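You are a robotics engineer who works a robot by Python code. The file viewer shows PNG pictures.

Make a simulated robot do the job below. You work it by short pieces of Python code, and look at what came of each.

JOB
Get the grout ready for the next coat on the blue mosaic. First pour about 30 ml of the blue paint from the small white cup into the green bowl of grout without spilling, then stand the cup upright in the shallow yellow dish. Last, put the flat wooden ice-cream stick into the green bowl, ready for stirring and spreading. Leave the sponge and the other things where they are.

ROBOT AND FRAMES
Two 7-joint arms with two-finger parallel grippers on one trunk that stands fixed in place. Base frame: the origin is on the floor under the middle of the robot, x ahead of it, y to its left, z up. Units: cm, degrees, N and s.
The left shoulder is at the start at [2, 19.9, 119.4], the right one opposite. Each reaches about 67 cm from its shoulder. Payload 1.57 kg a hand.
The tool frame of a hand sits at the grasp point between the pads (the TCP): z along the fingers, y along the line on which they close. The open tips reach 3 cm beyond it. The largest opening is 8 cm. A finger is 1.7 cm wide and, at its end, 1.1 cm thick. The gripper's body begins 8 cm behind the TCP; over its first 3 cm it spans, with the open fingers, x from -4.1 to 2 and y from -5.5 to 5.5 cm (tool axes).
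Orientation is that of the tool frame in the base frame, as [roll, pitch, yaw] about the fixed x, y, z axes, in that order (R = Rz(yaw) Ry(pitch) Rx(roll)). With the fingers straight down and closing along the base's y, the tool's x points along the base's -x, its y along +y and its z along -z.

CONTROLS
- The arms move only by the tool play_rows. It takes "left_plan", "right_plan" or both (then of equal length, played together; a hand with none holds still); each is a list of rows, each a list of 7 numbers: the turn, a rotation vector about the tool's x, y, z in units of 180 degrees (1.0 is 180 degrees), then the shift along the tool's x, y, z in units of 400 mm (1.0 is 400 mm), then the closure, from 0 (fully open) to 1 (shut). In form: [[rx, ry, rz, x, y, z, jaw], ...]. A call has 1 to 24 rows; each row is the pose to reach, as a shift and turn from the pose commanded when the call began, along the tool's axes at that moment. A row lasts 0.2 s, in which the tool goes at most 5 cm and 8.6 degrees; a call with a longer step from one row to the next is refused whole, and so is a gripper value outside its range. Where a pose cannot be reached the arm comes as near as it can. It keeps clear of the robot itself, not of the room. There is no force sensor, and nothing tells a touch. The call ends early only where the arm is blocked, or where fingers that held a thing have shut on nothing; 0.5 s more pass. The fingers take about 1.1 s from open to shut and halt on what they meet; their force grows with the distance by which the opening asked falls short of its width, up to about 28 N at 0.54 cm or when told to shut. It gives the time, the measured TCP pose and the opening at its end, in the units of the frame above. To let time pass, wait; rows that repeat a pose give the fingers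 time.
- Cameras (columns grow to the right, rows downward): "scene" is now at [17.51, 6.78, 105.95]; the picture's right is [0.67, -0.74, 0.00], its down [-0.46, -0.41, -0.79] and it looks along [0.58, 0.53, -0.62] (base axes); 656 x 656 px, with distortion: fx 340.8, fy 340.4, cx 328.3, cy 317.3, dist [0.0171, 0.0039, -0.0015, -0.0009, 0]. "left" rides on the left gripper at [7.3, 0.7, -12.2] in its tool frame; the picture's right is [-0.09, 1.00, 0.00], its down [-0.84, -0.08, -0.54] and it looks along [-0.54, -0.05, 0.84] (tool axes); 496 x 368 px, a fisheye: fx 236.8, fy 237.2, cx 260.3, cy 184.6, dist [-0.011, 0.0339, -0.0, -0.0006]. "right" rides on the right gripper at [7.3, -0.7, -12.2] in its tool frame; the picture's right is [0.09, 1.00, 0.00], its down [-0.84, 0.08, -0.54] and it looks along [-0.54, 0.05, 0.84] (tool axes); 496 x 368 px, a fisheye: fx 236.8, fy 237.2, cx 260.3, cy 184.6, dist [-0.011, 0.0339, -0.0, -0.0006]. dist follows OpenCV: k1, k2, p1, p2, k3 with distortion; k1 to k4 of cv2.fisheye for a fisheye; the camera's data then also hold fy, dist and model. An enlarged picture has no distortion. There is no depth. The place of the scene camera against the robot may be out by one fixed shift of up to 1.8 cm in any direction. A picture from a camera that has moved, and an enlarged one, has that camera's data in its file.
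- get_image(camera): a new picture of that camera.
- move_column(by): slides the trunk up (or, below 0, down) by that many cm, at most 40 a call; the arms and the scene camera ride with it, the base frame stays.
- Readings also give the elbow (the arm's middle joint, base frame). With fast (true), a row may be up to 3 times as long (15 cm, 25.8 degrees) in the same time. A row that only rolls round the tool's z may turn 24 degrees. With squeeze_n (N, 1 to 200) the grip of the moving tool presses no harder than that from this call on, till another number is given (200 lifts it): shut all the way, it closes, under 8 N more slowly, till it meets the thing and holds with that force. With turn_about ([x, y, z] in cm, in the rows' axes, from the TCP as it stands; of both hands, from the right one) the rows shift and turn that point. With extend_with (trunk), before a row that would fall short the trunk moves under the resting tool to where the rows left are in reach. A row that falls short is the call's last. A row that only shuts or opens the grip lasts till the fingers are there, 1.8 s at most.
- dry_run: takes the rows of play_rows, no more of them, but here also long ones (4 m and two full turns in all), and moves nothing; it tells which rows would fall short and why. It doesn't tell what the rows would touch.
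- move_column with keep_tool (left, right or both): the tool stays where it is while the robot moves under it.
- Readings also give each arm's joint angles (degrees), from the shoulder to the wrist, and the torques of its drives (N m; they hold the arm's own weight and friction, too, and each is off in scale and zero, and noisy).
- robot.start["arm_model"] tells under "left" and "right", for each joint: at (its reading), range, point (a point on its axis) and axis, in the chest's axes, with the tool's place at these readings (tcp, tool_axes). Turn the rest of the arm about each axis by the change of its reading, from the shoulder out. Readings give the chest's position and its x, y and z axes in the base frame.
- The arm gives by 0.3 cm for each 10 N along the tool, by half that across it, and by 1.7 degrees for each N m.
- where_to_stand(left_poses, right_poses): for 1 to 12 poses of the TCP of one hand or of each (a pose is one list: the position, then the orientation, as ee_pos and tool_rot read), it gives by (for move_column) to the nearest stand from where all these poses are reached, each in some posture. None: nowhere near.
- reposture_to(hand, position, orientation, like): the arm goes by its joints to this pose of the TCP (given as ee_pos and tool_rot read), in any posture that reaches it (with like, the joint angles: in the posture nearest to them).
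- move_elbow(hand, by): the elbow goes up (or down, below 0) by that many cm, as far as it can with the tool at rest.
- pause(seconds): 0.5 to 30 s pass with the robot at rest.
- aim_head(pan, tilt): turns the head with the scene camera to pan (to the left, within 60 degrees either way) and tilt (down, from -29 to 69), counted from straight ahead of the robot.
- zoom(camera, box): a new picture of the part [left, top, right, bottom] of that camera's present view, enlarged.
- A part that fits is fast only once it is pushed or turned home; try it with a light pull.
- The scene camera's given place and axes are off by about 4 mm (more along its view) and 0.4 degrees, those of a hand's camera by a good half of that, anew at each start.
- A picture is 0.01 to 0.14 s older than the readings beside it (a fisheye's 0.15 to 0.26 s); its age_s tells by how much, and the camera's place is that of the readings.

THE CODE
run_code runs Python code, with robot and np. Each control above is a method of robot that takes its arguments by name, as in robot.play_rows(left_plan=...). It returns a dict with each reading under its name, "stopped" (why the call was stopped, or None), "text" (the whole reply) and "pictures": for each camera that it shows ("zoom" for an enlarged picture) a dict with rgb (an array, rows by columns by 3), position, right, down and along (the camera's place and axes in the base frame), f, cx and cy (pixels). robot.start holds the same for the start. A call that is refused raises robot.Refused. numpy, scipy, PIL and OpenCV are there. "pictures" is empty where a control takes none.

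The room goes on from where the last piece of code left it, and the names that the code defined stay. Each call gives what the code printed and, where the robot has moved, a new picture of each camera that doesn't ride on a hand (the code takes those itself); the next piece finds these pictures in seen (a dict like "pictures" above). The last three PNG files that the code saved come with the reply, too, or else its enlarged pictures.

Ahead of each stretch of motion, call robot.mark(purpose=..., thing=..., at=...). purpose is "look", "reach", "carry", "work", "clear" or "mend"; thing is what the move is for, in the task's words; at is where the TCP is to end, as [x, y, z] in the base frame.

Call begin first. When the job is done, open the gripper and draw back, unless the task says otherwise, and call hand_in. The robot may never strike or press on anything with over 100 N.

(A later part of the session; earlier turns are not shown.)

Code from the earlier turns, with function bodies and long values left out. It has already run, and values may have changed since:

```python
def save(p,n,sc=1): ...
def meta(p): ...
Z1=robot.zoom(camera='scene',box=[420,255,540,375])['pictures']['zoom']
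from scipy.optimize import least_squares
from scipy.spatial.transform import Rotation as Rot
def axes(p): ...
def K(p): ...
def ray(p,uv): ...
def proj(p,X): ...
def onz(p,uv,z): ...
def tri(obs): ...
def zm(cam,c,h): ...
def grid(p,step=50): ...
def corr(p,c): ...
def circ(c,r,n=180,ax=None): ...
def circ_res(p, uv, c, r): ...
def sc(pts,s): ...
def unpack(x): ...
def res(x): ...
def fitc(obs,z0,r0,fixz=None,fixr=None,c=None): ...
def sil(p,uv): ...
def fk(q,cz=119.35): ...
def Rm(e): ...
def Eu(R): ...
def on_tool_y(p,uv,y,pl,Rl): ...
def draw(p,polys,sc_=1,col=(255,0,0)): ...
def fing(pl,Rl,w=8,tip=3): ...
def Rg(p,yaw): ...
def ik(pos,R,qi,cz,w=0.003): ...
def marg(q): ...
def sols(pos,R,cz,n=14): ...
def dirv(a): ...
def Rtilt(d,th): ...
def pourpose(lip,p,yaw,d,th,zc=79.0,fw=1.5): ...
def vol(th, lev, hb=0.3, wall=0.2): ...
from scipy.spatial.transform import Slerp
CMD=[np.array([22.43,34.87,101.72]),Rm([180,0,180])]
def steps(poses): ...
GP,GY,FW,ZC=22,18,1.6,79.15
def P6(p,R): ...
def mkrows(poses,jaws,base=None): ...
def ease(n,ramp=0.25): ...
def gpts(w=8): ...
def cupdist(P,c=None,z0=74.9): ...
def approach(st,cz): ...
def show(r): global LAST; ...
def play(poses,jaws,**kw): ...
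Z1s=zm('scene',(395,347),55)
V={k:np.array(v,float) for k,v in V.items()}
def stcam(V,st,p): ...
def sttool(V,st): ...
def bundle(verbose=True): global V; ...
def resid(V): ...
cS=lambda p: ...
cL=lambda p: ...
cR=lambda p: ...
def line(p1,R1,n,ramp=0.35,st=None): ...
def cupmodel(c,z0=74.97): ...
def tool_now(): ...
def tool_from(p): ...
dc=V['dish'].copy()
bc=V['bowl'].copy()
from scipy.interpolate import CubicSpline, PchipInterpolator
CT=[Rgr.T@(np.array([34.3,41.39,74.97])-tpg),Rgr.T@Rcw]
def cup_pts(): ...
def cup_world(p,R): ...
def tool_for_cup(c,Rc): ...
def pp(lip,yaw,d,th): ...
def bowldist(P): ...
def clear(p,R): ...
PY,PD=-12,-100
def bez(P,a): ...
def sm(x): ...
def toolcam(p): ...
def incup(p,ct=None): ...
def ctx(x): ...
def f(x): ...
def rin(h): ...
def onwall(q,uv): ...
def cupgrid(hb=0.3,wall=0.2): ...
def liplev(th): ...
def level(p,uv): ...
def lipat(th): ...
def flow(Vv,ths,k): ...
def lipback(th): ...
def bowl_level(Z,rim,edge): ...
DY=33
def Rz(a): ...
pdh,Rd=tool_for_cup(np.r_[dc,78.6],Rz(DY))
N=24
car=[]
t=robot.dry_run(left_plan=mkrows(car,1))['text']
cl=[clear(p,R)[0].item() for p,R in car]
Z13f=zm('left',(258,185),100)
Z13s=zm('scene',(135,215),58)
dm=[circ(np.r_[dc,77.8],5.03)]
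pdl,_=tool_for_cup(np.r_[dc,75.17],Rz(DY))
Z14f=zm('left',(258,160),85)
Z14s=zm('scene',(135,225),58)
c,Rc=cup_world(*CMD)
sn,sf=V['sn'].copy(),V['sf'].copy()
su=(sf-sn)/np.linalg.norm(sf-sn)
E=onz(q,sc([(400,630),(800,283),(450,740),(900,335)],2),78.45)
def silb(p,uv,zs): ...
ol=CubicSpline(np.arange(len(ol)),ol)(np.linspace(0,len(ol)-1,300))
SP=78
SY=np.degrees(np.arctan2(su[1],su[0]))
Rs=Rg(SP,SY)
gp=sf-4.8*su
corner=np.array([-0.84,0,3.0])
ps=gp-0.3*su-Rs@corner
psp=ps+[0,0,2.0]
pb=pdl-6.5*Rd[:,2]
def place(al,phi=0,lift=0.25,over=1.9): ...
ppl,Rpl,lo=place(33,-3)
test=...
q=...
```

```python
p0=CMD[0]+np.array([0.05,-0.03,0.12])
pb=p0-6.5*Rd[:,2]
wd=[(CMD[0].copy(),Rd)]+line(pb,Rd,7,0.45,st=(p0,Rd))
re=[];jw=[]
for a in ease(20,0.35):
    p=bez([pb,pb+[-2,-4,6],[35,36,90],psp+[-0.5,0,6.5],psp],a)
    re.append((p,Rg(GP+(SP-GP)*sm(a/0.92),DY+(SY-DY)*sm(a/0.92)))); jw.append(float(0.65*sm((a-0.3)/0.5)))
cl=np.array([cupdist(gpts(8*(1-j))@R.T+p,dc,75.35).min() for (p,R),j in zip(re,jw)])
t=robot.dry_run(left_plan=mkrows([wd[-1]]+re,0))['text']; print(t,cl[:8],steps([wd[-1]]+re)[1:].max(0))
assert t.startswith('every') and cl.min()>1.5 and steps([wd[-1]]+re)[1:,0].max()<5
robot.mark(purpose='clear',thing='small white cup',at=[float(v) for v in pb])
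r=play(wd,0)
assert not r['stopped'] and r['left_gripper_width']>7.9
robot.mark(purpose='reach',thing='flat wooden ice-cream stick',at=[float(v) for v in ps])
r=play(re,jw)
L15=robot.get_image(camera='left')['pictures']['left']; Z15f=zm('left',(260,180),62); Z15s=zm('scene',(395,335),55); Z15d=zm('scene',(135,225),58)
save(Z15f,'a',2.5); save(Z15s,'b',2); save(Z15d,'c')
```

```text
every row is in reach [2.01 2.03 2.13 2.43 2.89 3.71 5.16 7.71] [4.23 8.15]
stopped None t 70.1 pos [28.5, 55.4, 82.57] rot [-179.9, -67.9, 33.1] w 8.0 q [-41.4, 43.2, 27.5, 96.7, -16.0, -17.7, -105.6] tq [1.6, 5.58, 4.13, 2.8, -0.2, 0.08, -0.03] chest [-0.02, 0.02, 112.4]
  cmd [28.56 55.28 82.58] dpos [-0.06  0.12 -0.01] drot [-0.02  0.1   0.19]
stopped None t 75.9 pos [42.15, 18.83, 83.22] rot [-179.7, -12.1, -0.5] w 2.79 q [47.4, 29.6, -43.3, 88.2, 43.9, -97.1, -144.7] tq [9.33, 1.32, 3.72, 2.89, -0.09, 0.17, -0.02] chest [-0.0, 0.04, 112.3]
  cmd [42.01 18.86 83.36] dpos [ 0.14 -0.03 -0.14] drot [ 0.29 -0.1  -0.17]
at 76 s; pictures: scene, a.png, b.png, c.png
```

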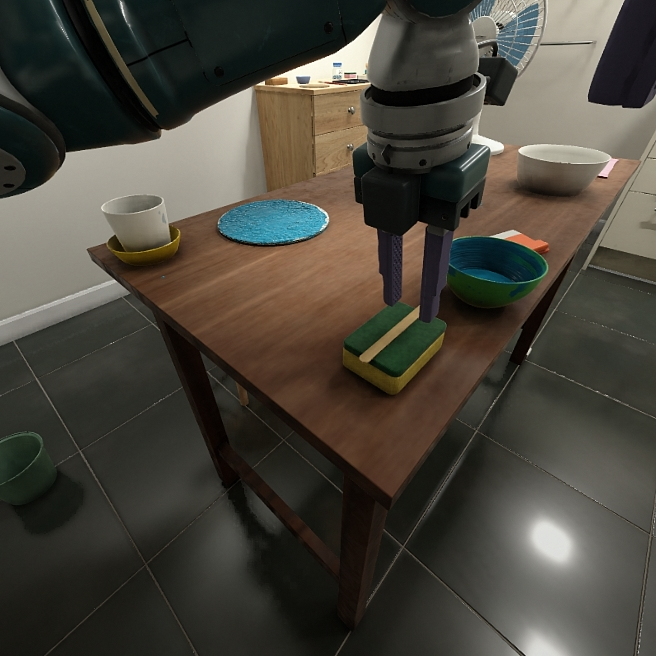

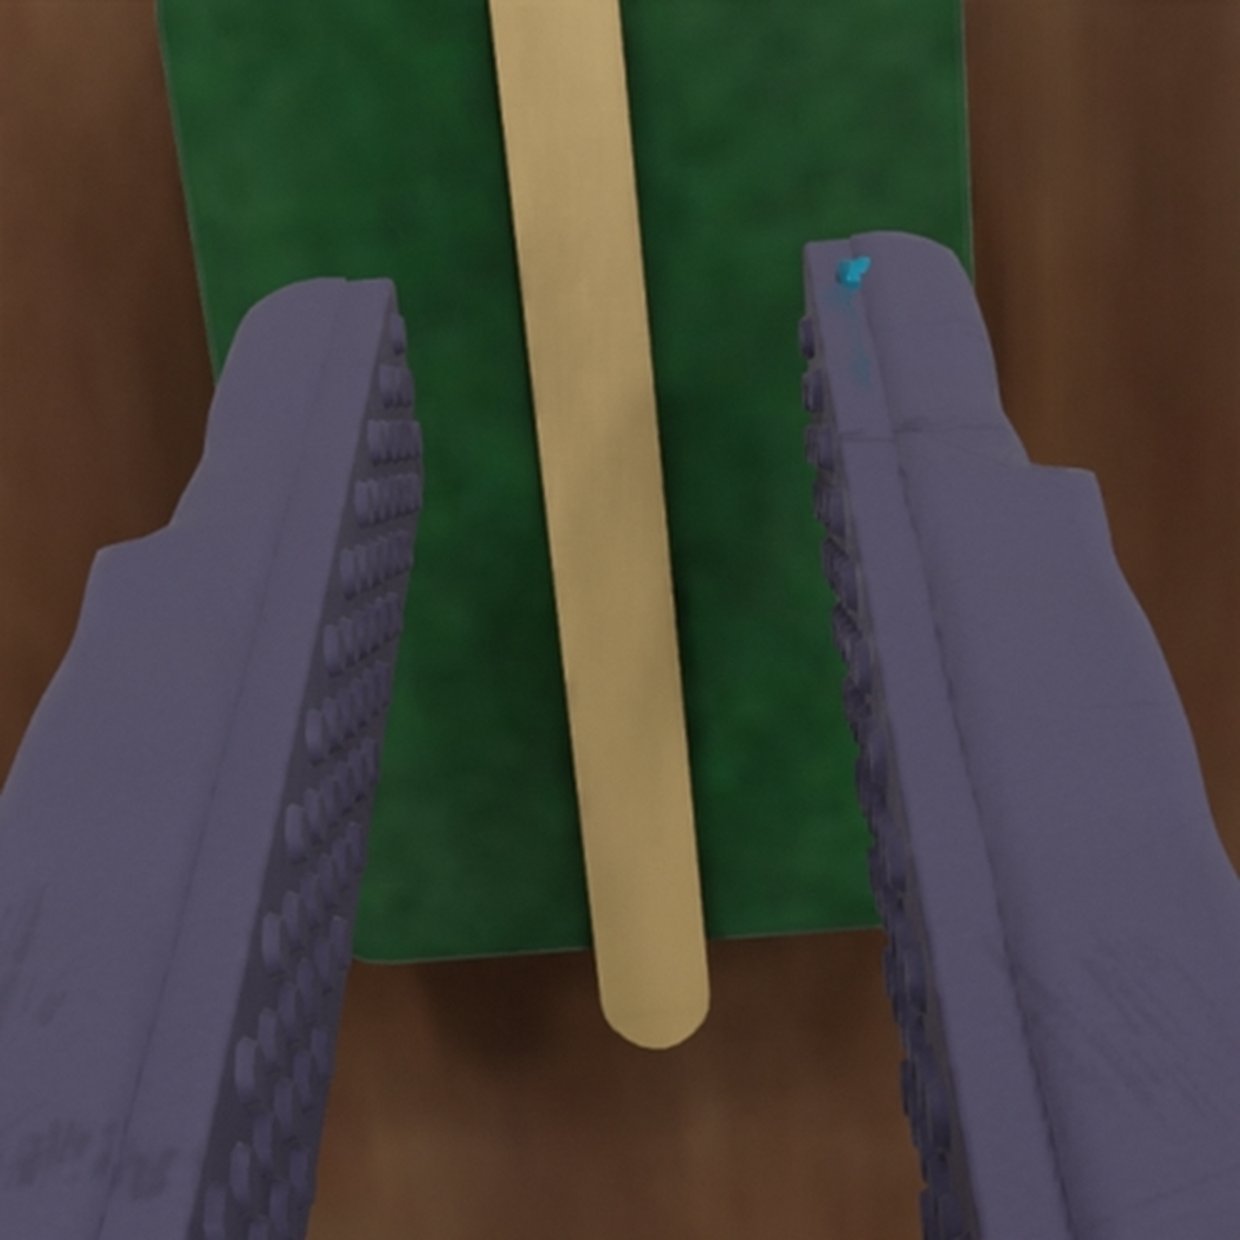

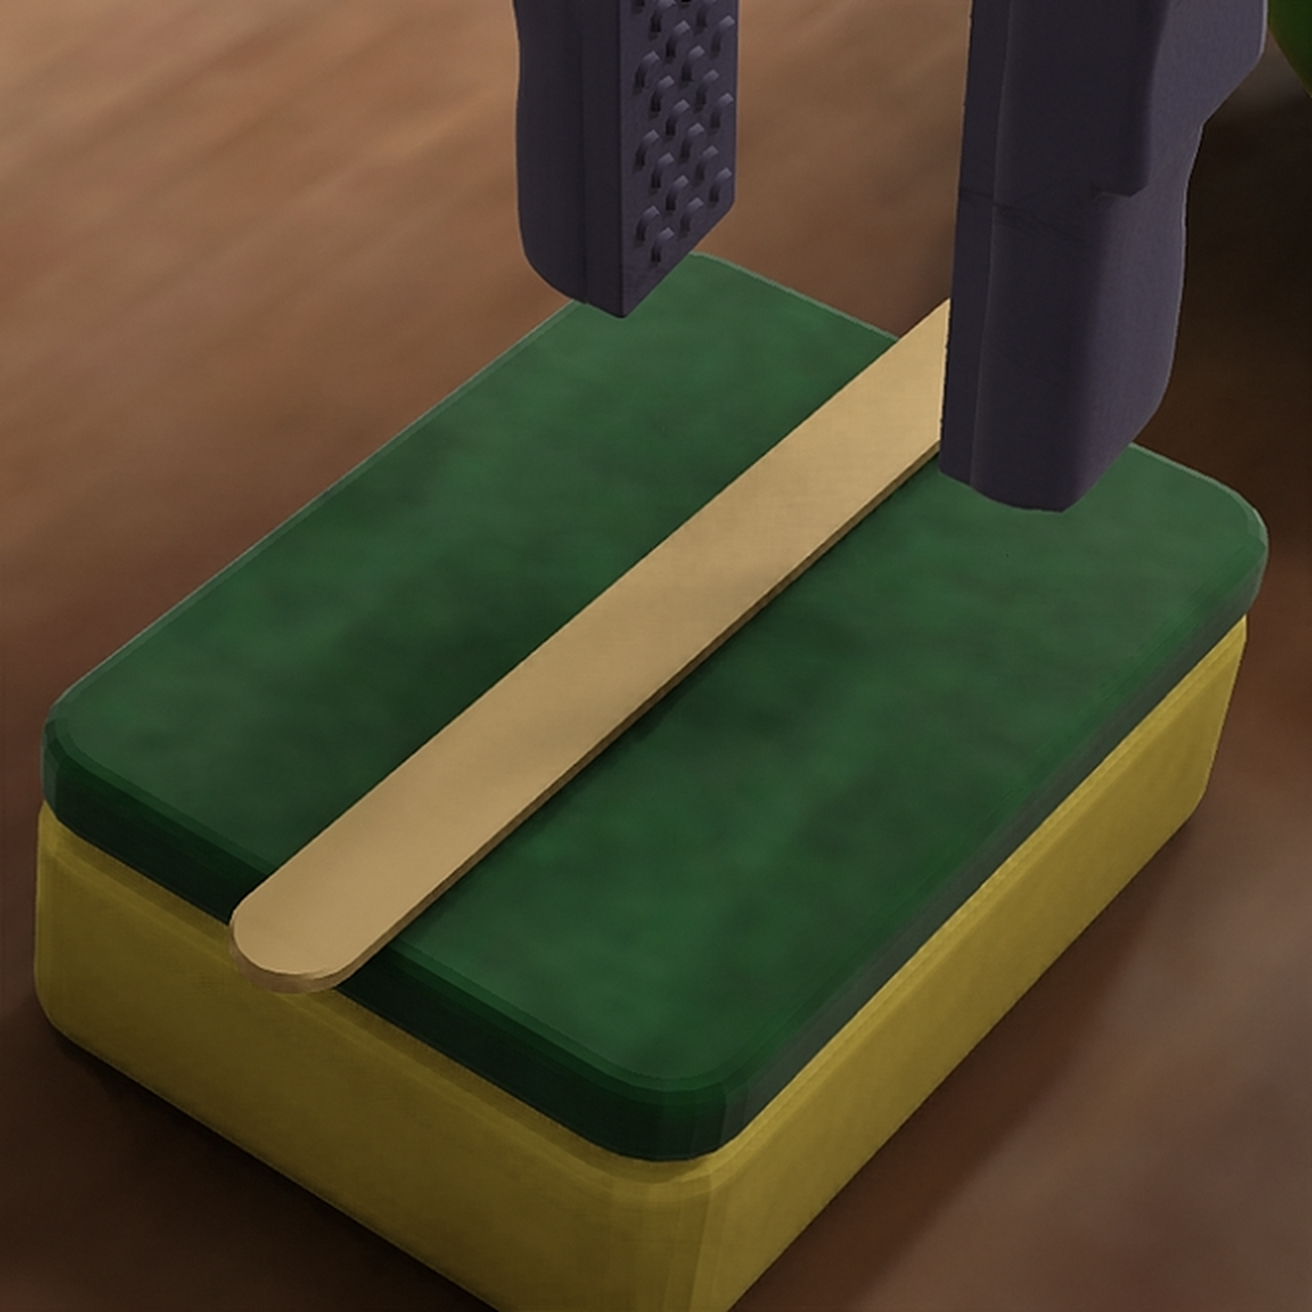

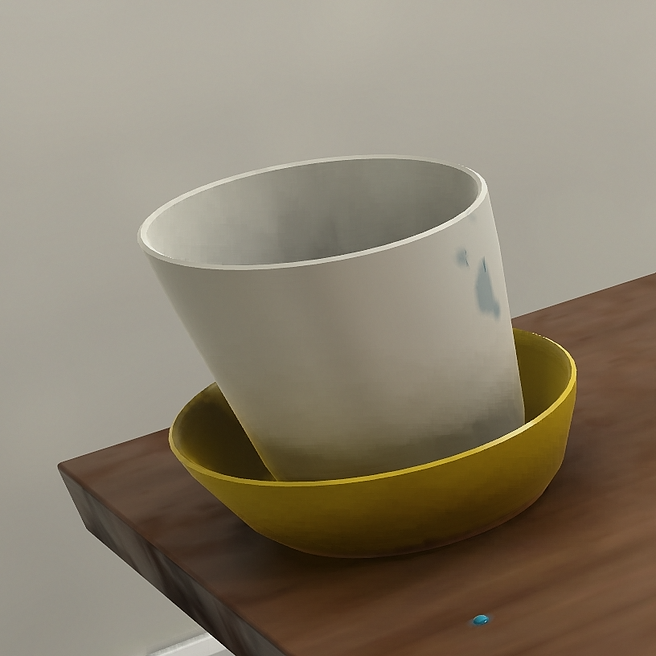

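```python
def stickfit(Zs,Zf,w,tipsS,edgesS,edgesL,nearS,nearL):
    qs=cS(Zs); tp0,tR0=CMD
    def f(x):
        tp=tp0+x[:3]; tR=Rot.from_rotvec(np.radians(x[3:6])).as_matrix()@tR0
        ql=toolcam(Zf); ql['position']=tp+tR@ql['position']
        for k in('right','down','along'): ql[k]=tR@ql[k]
        n=x[6:9]; u=dirv(x[9]); v=dirv(x[9]+90); hw=x[10]; r=[]
        def pr(q,X_,uv): d=X_-q['position']; return 1000*np.cross(d/np.linalg.norm(d),ray(q,uv)[0])
        for (sx,sy),uv in tipsS: r+=list(pr(qs,tp+tR@[0.84*sx,sy*(w/2+0.12),3.0],sc(uv,2)))
        for q,E,s_ in((qs,edgesS,2),(ql,edgesL,2.5)):
            for sg,uv in E:
                N=np.cross(n+sg*hw*v-q['position'],u); r+=list(1000*ray(q,sc(uv,s_))@(N/np.linalg.norm(N)))
        r+=list(pr(qs,n,sc(nearS,2)))+list(pr(ql,n,sc(nearL,2.5)))
        return np.r_[r,x[:3]/0.15,x[3:6]/0.4,(n[2]-78.45)/0.12]
    s_=least_squares(f,np.r_[np.zeros(6),sn,SY,0.52]); x=s_.x; print(x,s_.fun.round(1))
    tp=tp0+x[:3]; tR=Rot.from_rotvec(np.radians(x[3:6])).as_matrix()@tR0
    cr=[tp+tR@[-0.84,sy*w/2,3.0] for sy in(-1,1)]
    print('corner above stick top',[round(c[2]-x[8],3) for c in cr],'lateral',((cr[0]+cr[1])/2-x[6:9])@dirv(x[9]+90),'along',((cr[0]+cr[1])/2-x[6:9])@dirv(x[9]))
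    return x
x=stickfit(Z15s,Z15f,2.79,[((-1,-1),(623,320)),((1,-1),(735,206)),((-1,1),(938,472))],
  [(1,[(400,767),(800,421)]),(-1,[(450,878),(900,473)])],[(1,[(489,10),(543,500),(594,940)]),(-1,[(619,10),(665,500),(705,930)])],(249,961),(660,1050))
```

```text
[ 0.06 -0.2   0.04  0.06  0.38 -0.44 35.58 18.93 78.38 -0.21  0.52] [-0.8 -0.5 -1.2 -0.8  0.6 -0.6  0.3 -0.3  0.2  0.7 -0.6  0.7 -0.6  0.3 -0.2  0.4 -0.1  0.2  0.4  1.3  0.2  1.1  0.1 -0.5 -0.1  0.4 -1.3  0.3  0.1
  1.  -1.1 -0.6]
corner above stick top [np.float64(1.915), np.float64(1.912)] lateral -0.247251664665932 along 6.281634544266741
at 76 s; pictures: none, as the robot has not moved
```

```python
ps=CMD[0]+[0,0.24,-2.12]
r=play(line(ps,Rs,7,0.5),list(0.65+0.08*ease(7,.5)))
Z16f=zm('left',(260,180),62); Z16s=zm('scene',(395,335),55)
save(Z16f,'a',2.5); save(Z16s,'b',2)
```

```text
stopped None t 78.3 pos [41.99, 19.12, 81.25] rot [-179.8, -12.1, -0.5] w 2.1 q [45.3, 29.9, -44.1, 86.4, 42.9, -93.4, -145.6] tq [9.12, 1.61, 3.56, 2.78, -0.07, 0.07, -0.03] chest [-0.0, 0.04, 112.3]
  cmd [42.01 19.1  81.24] dpos [-0.02  0.02  0.01] drot [ 0.19 -0.1  -0.19]
at 78 s; pictures: scene, a.png, b.png
```

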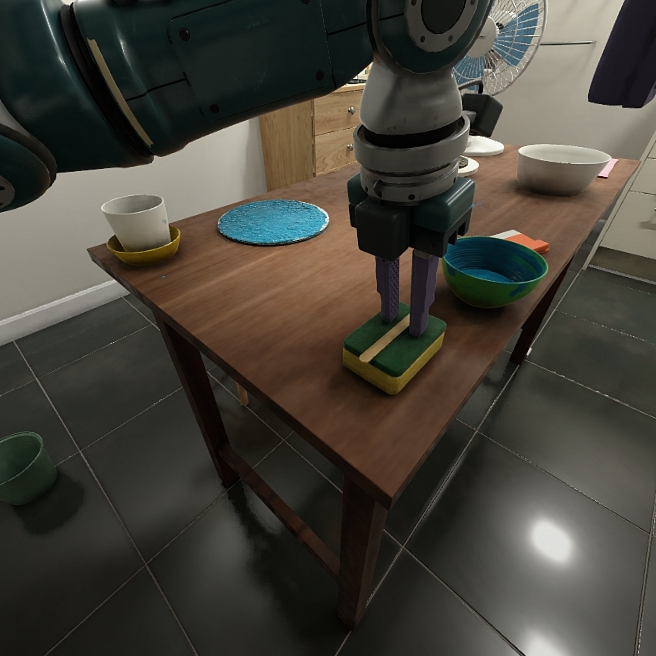

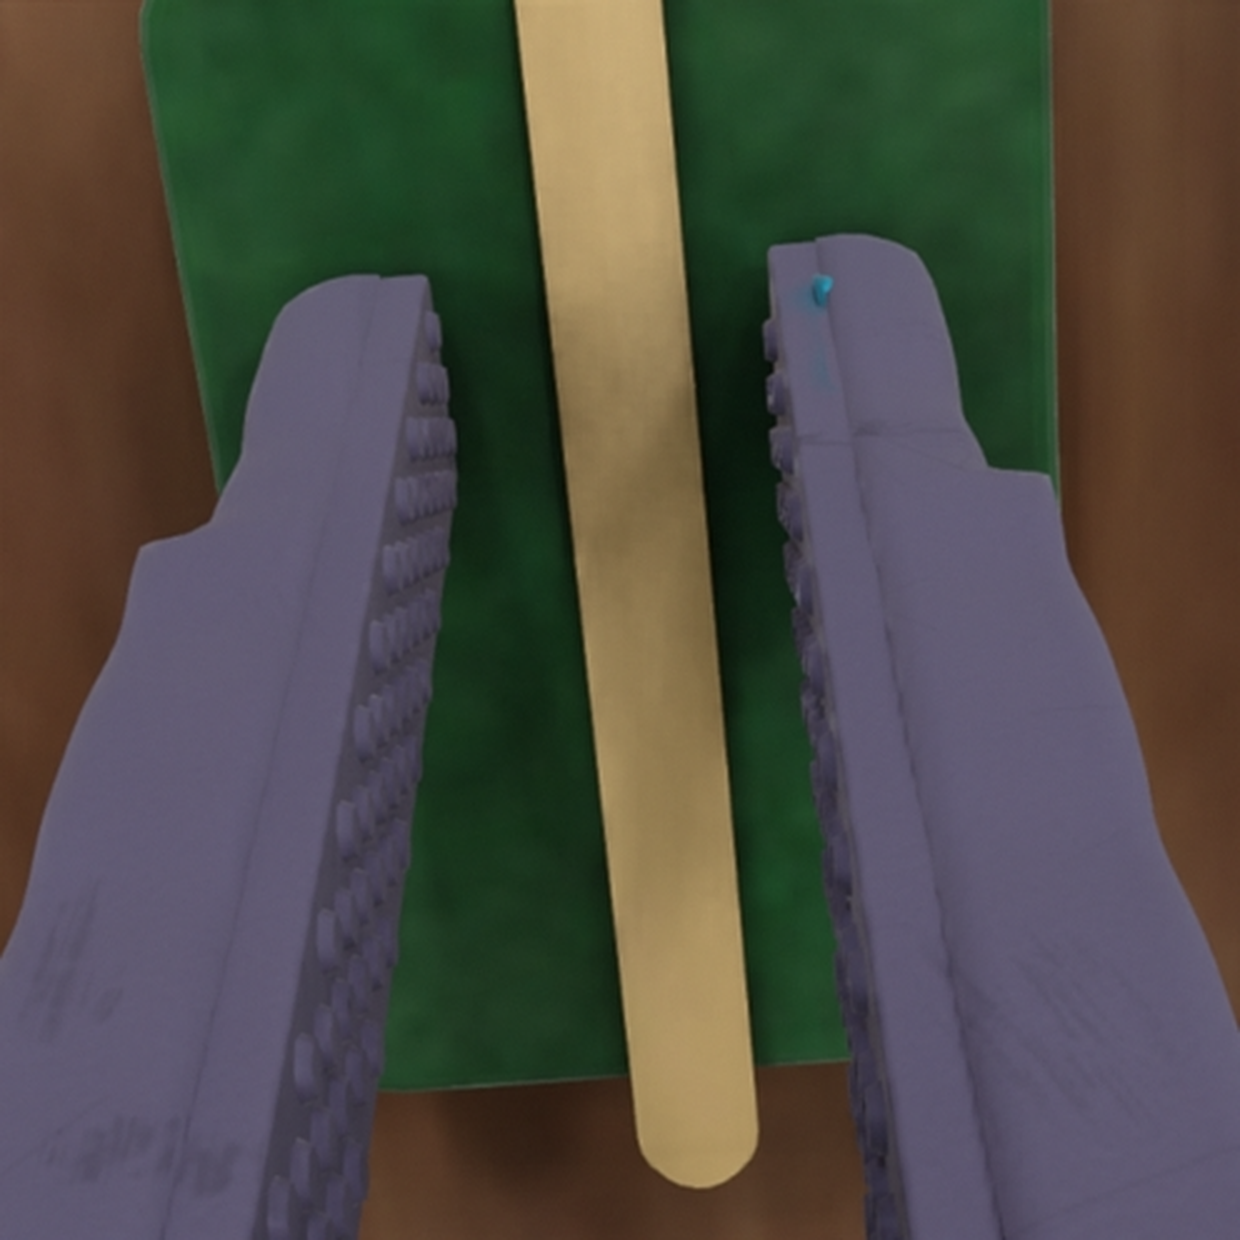

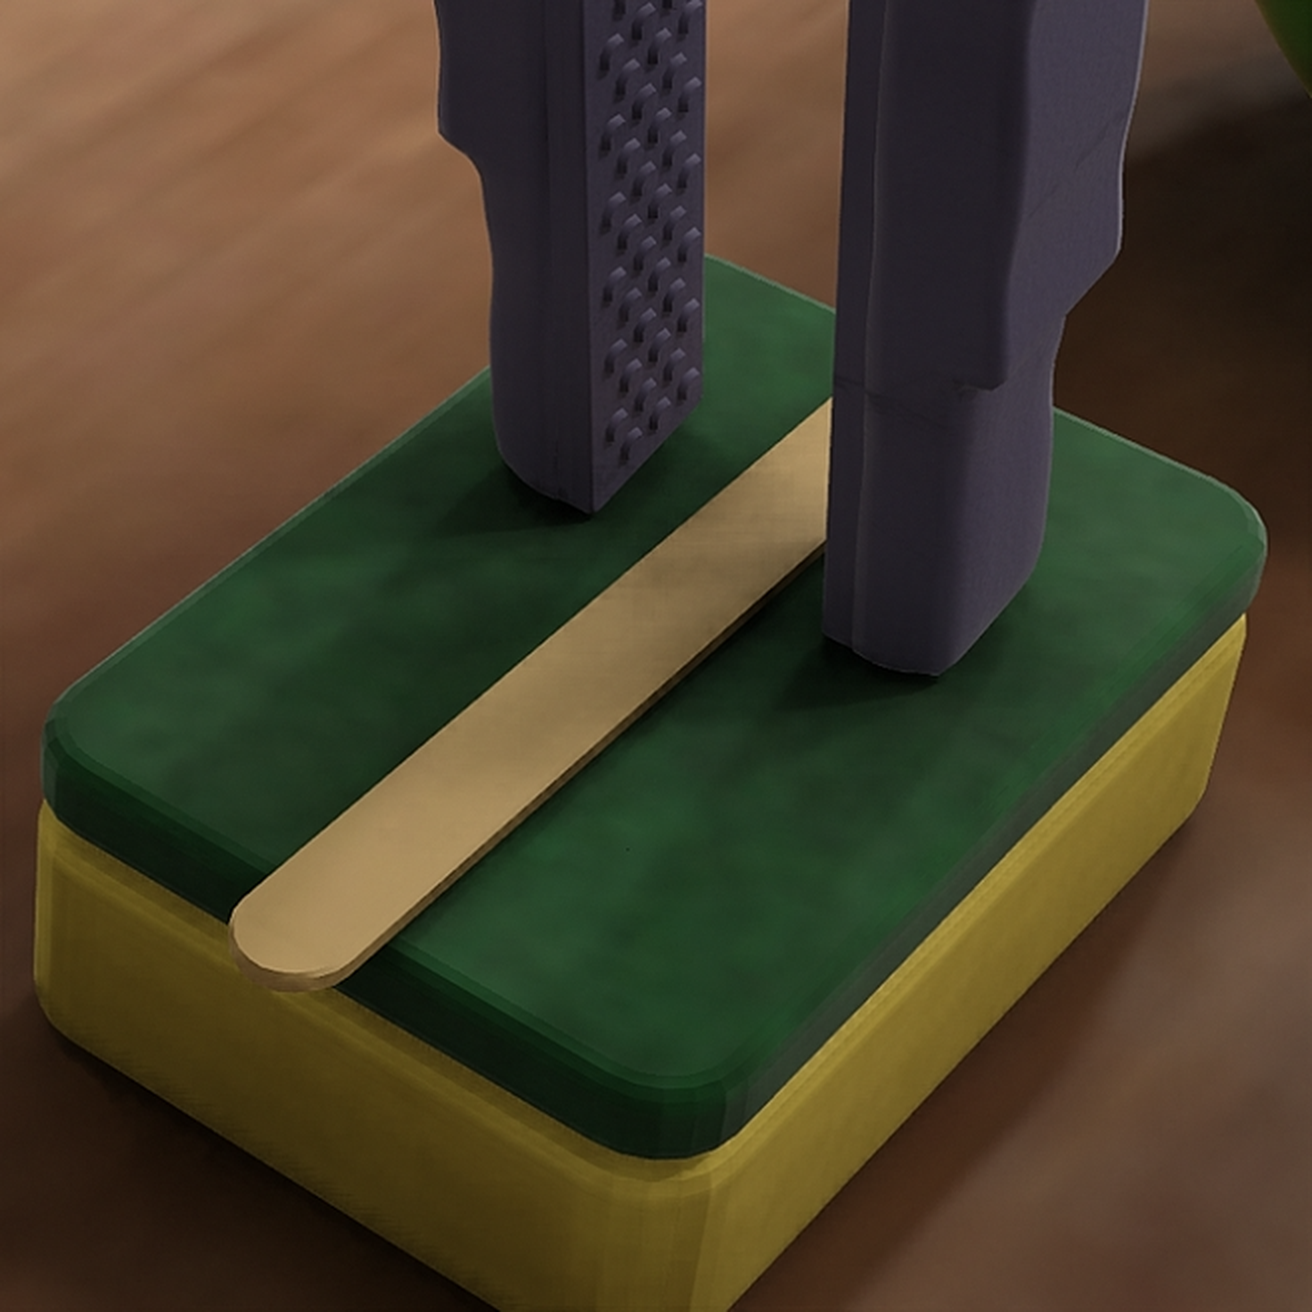

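```python
x=stickfit(Z16s,Z16f,2.1,[((-1,-1),(593,517)),((1,-1),(703,398)),((-1,1),(821,634))],
  [(1,[(400,766),(750,464)]),(-1,[(450,877),(800,562)])],[(1,[(515,10),(570,500),(628,1060)]),(-1,[(663,10),(706,500),(753,1050)])],(248,960),(702,1189))
```

```text
[ 0.08 -0.07  0.06 -0.06  0.04 -0.39 35.53 18.92 78.42 -0.2   0.52] [-0.6 -0.1 -0.8 -0.3 -0.1 -0.4  0.6  0.   0.7  0.9 -0.2  0.8 -0.2 -0.3  0.7 -0.2 -0.4  0.3  0.5  1.3 -0.3  0.9  0.3 -0.1 -0.2  0.5 -0.5  0.4 -0.2
  0.1 -1.  -0.3]
corner above stick top [np.float64(-0.232), np.float64(-0.23)] lateral 0.12703044109849382 along 6.358629985061604
at 78 s; pictures: none, as the robot has not moved
```

```python
ps=CMD[0]+[0,-0.1,-0.03]
r=play([(ps,Rs),(ps,Rs)],[0.78,1.0],squeeze_n=7)
Z17f=zm('left',(260,180),62); Z17s=zm('scene',(395,335),55)
save(Z17f,'a',2.5); save(Z17s,'b',2)
```

```text
stopped None t 79.8 pos [42.03, 18.99, 81.16] rot [-179.8, -12.1, -0.5] w 0.88 q [45.3, 29.7, -44.3, 86.2, 42.8, -93.3, -145.5] tq [8.41, 1.44, 3.33, 2.48, -0.11, -0.01, -0.03] chest [0.01, 0.04, 112.3]
  cmd [42.01 19.   81.21] dpos [ 0.02 -0.01 -0.05] drot [ 0.19 -0.1  -0.19]
at 80 s; pictures: scene, a.png, b.png
```

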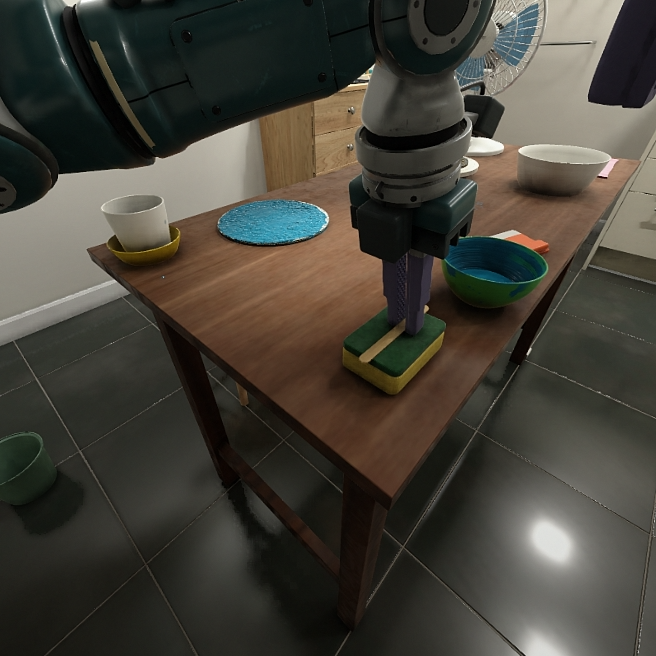

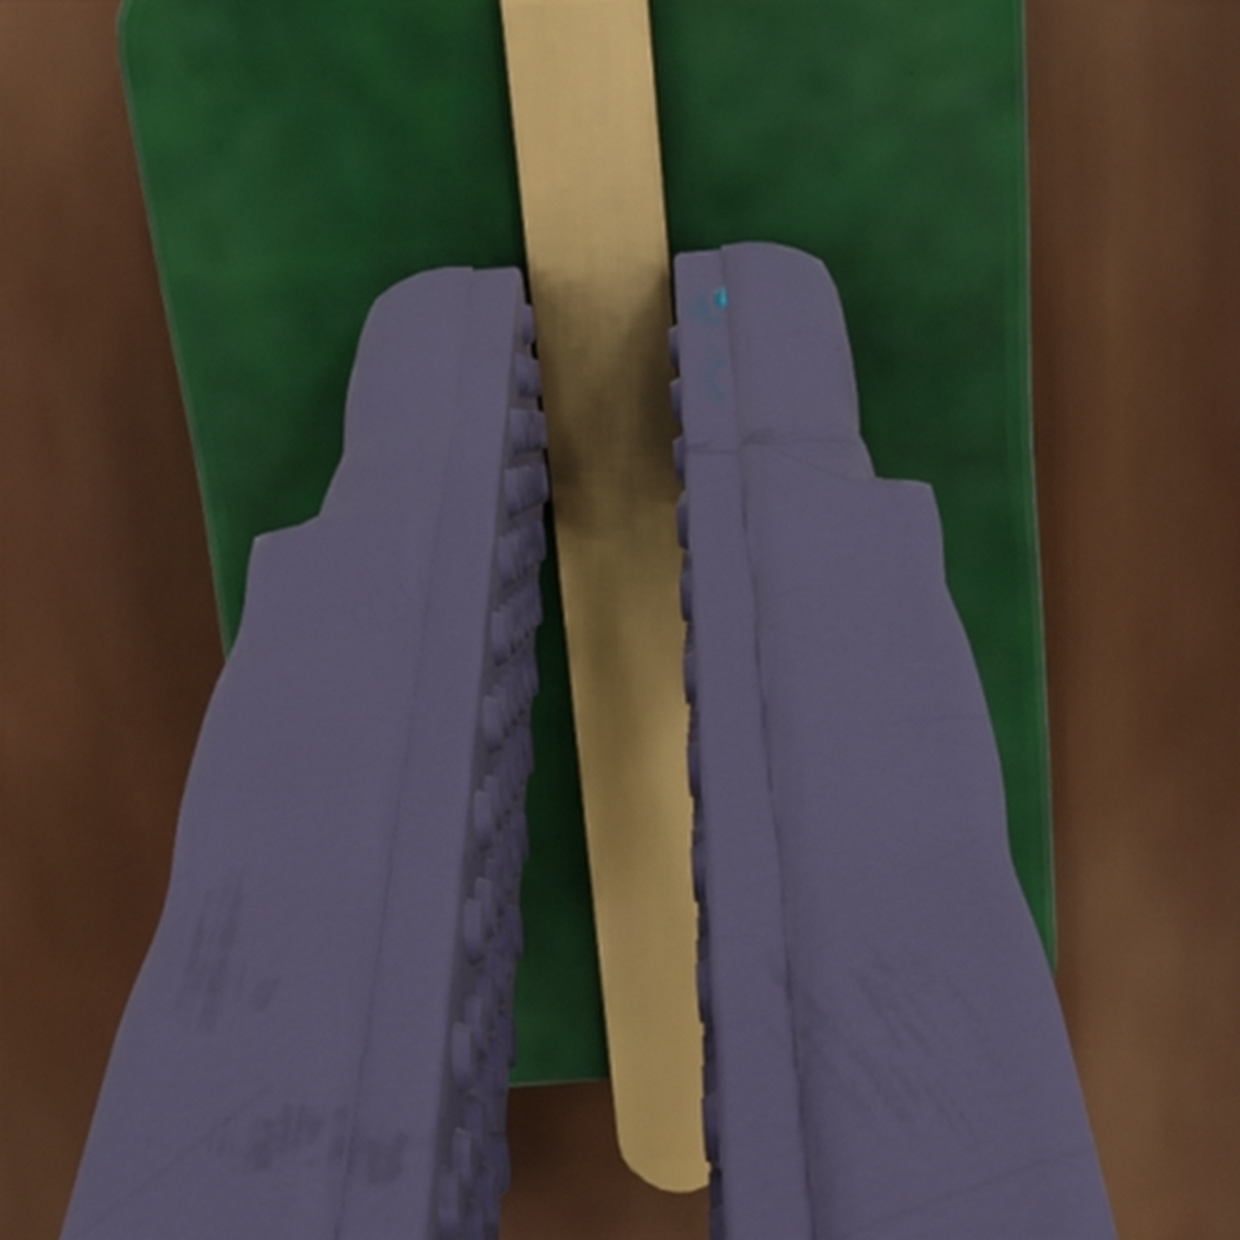

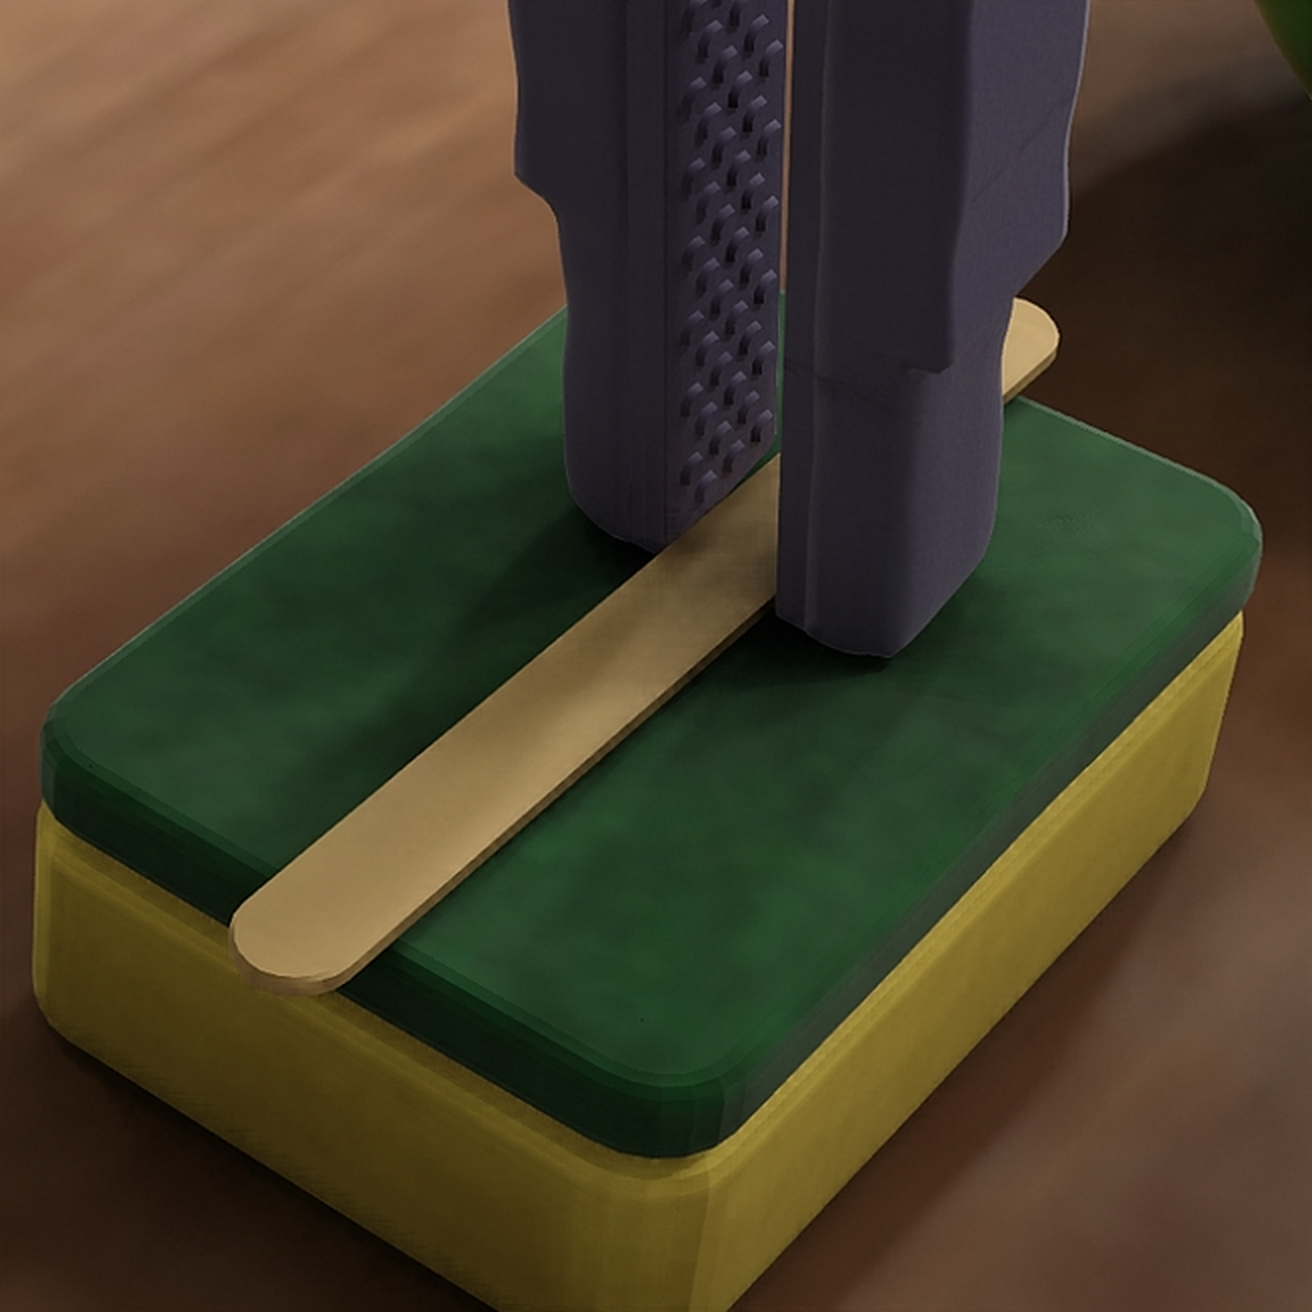

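```python
tps=CMD[0]+[0.08,-0.07,0.08]
SN=Rs.T@(np.array([35.53,18.9,78.22])-tps); SF=Rs.T@(np.array([46.97,18.84,78.22])-tps)
def place(al,phi=0,lift=0.2,over=1.85):
    R=Rz(phi)@Rot.from_euler('y',-al,degrees=True).as_matrix()@Rz(-SY)@Rs; u=R@(SF-SN); u/=np.linalg.norm(u)
    hi=np.r_[bc,80.77+lift]+5.6*dirv(phi)+over*u
    return hi-R@SF,R
ppl,Rpl=place(31,-3); pph=ppl+[0,0,2.2]
sl=Slerp([0,1],Rot.from_matrix([Rs,Rpl])); car=[]
for a in ease(20,0.35):
    car.append((bez([CMD[0],CMD[0]+[0,0,8],[51,17.5,91.5],pph+[0.3,0,7.5],pph],a),sl(sm((a-0.2)/0.7)).as_matrix()))
stp=np.linspace(SN,SF,30)
cl=np.array([bowldist(np.vstack([stp,gpts(1)])@R.T+p).min() for p,R in car]); t=robot.dry_run(left_plan=mkrows(car+[(ppl,Rpl)],1))['text']
print(t,cl,steps(car).max(0),ppl,ppl+Rpl@SN)
assert t.startswith('every') and cl.min()>1.2
robot.mark(purpose='carry',thing='flat wooden ice-cream stick into the green bowl',at=[float(v) for v in ppl])
r=play(car,1)
Z18f=zm('left',(260,175),95); Z18s=zm('scene',(495,250),62); R18=robot.get_image(camera='right')['pictures']['right']
bm=[circ(np.r_[bc,80.77],5.81)]; sm_=[np.array([SN,SF])@CMD[1].T+CMD[0]]
save(draw(cL(Z18f),bm+sm_,2.5),'a'); save(draw(cS(Z18s),bm+sm_,2),'b')
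```

```text
every row is in reach [5.18 5.05 4.84 4.51 4.28 4.04 4.17 5.02 5.82 5.97 5.43 4.23 2.81 2.21 2.36 2.65 2.62 2.31 2.02 1.9 ] [2.06 5.1 ] [58.91 16.51 82.04] [54.87 16.67 76.03]
stopped None t 84.1 pos [58.83, 16.42, 84.13] rot [-179.9, -43.0, -3.2] w 0.88 q [58.9, 12.8, -47.7, 45.1, 29.5, -49.1, -156.5] tq [11.44, 0.86, 2.58, 3.67, -0.25, 0.56, 0.01] chest [-0.0, 0.04, 112.3]
  cmd [58.91 16.51 84.24] dpos [-0.08 -0.09 -0.11] drot [ 0.07 -0.   -0.13]
at 84 s; pictures: scene, a.png, b.png
```

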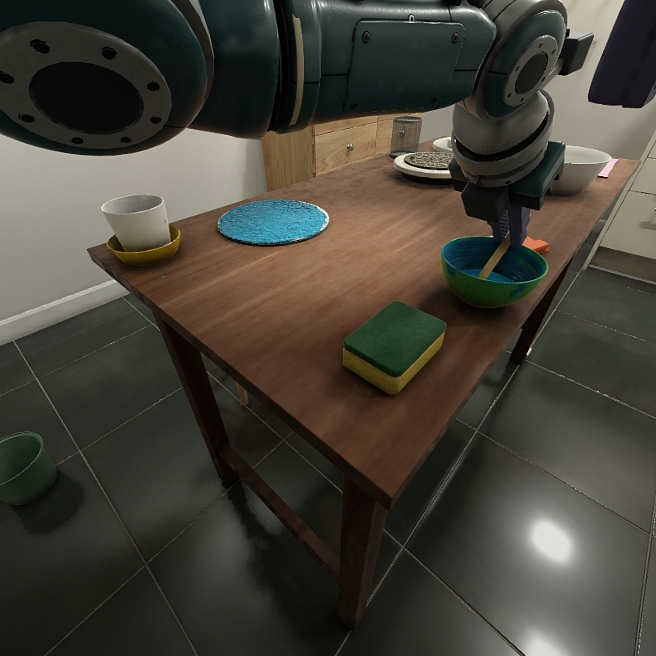

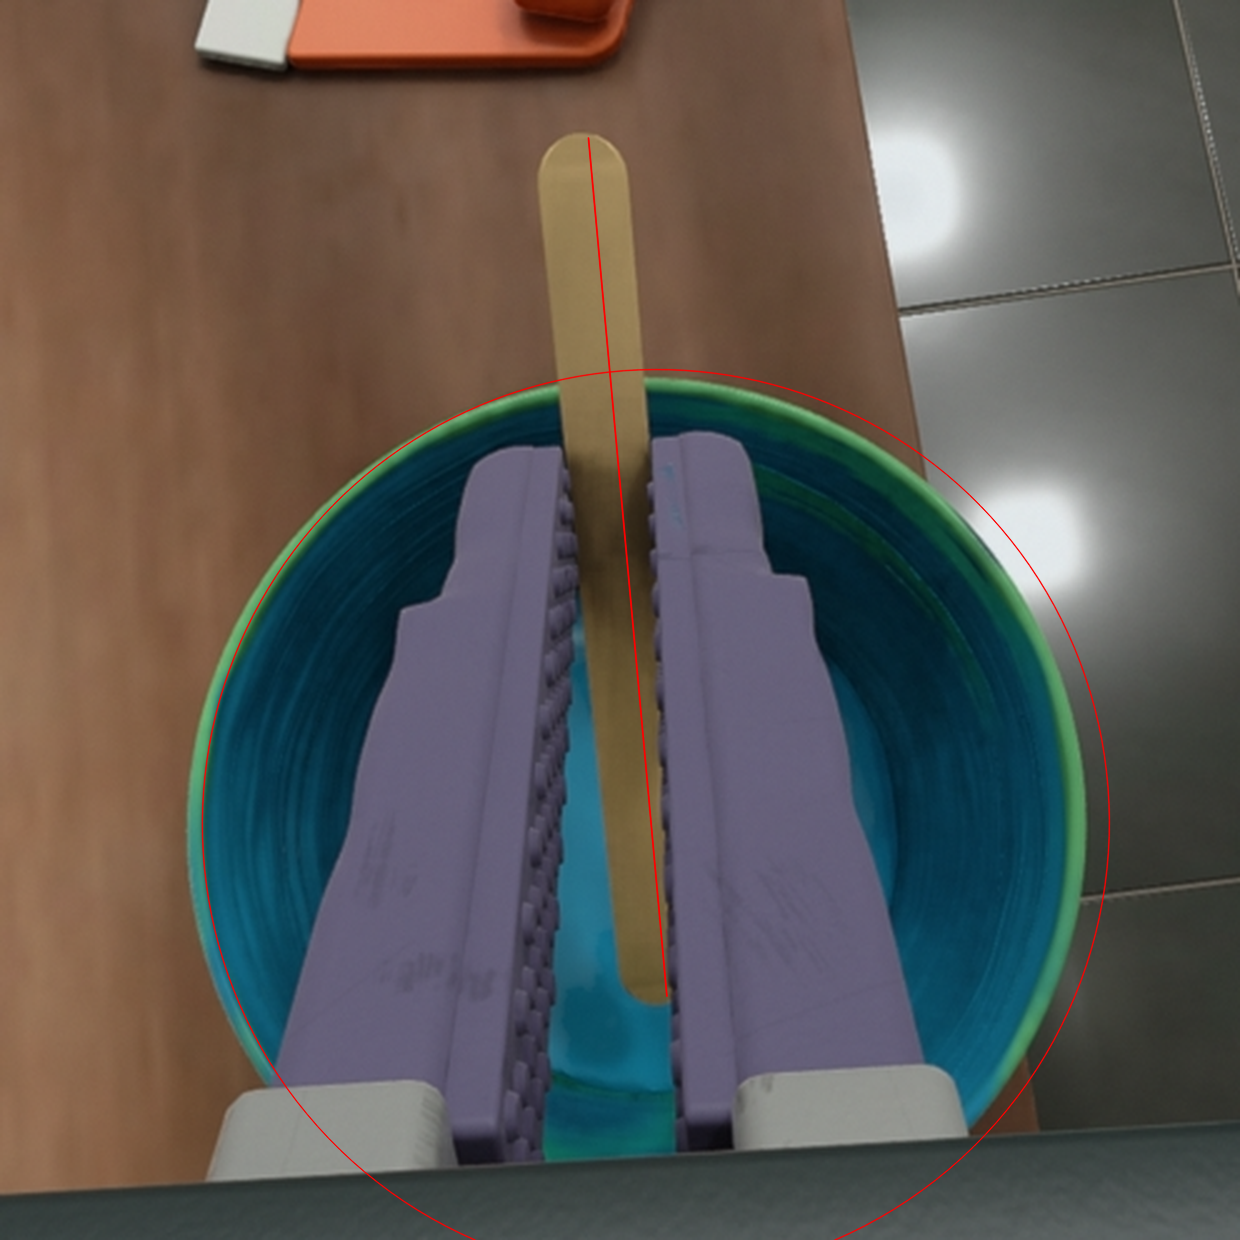

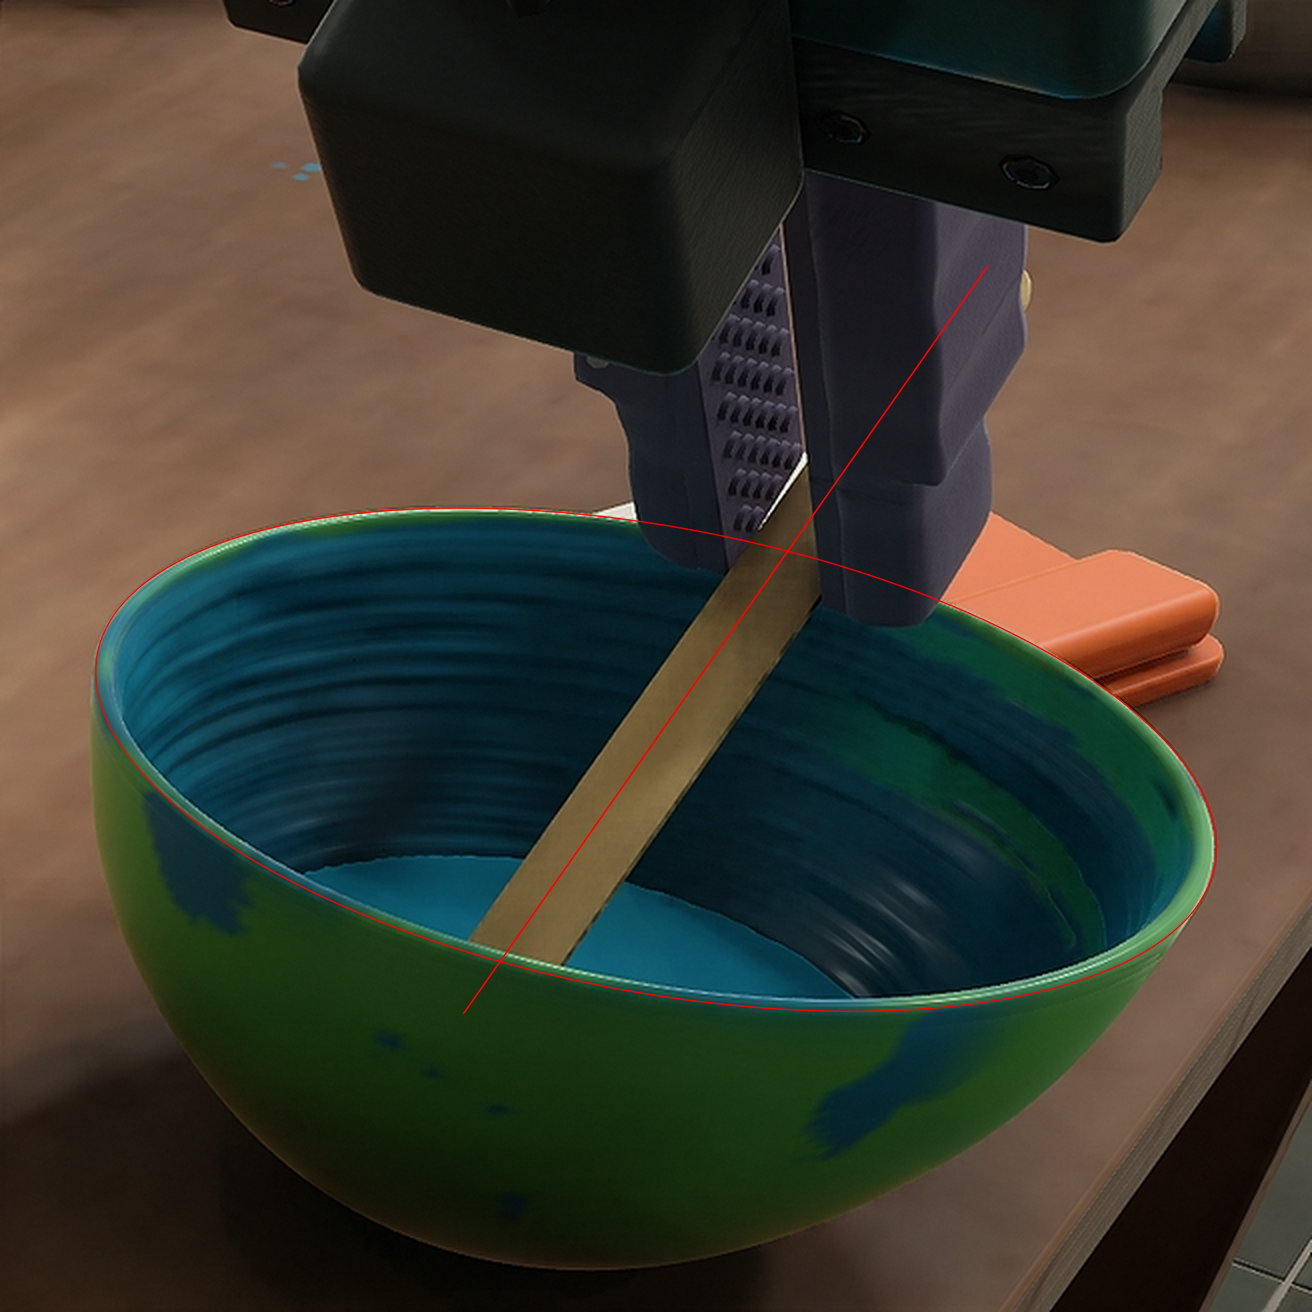

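```python
pf=CMD[0]+[-0.1,0.22,-2.15]
r=play(line(pf,Rpl,7,0.5),1)
Z19f=zm('left',(260,175),95); Z19s=zm('scene',(495,250),62)
sm_=[np.array([SN,SF])@CMD[1].T+CMD[0]]
save(draw(cL(Z19f),sm_,2.5),'a'); save(draw(cS(Z19s),sm_,2),'b')
```

```text
stopped None t 85.7 pos [58.79, 16.57, 82.0] rot [-180.0, -43.0, -3.2] w 0.88 q [57.8, 11.6, -48.0, 40.4, 29.6, -44.4, -157.7] tq [11.51, 1.14, 2.47, 3.73, -0.23, 0.57, 0.02] chest [-0.0, 0.04, 112.3]
  cmd [58.81 16.73 82.09] dpos [-0.02 -0.16 -0.09] drot [ 0.  -0.  -0.2]
at 86 s; pictures: scene, a.png, b.png
```

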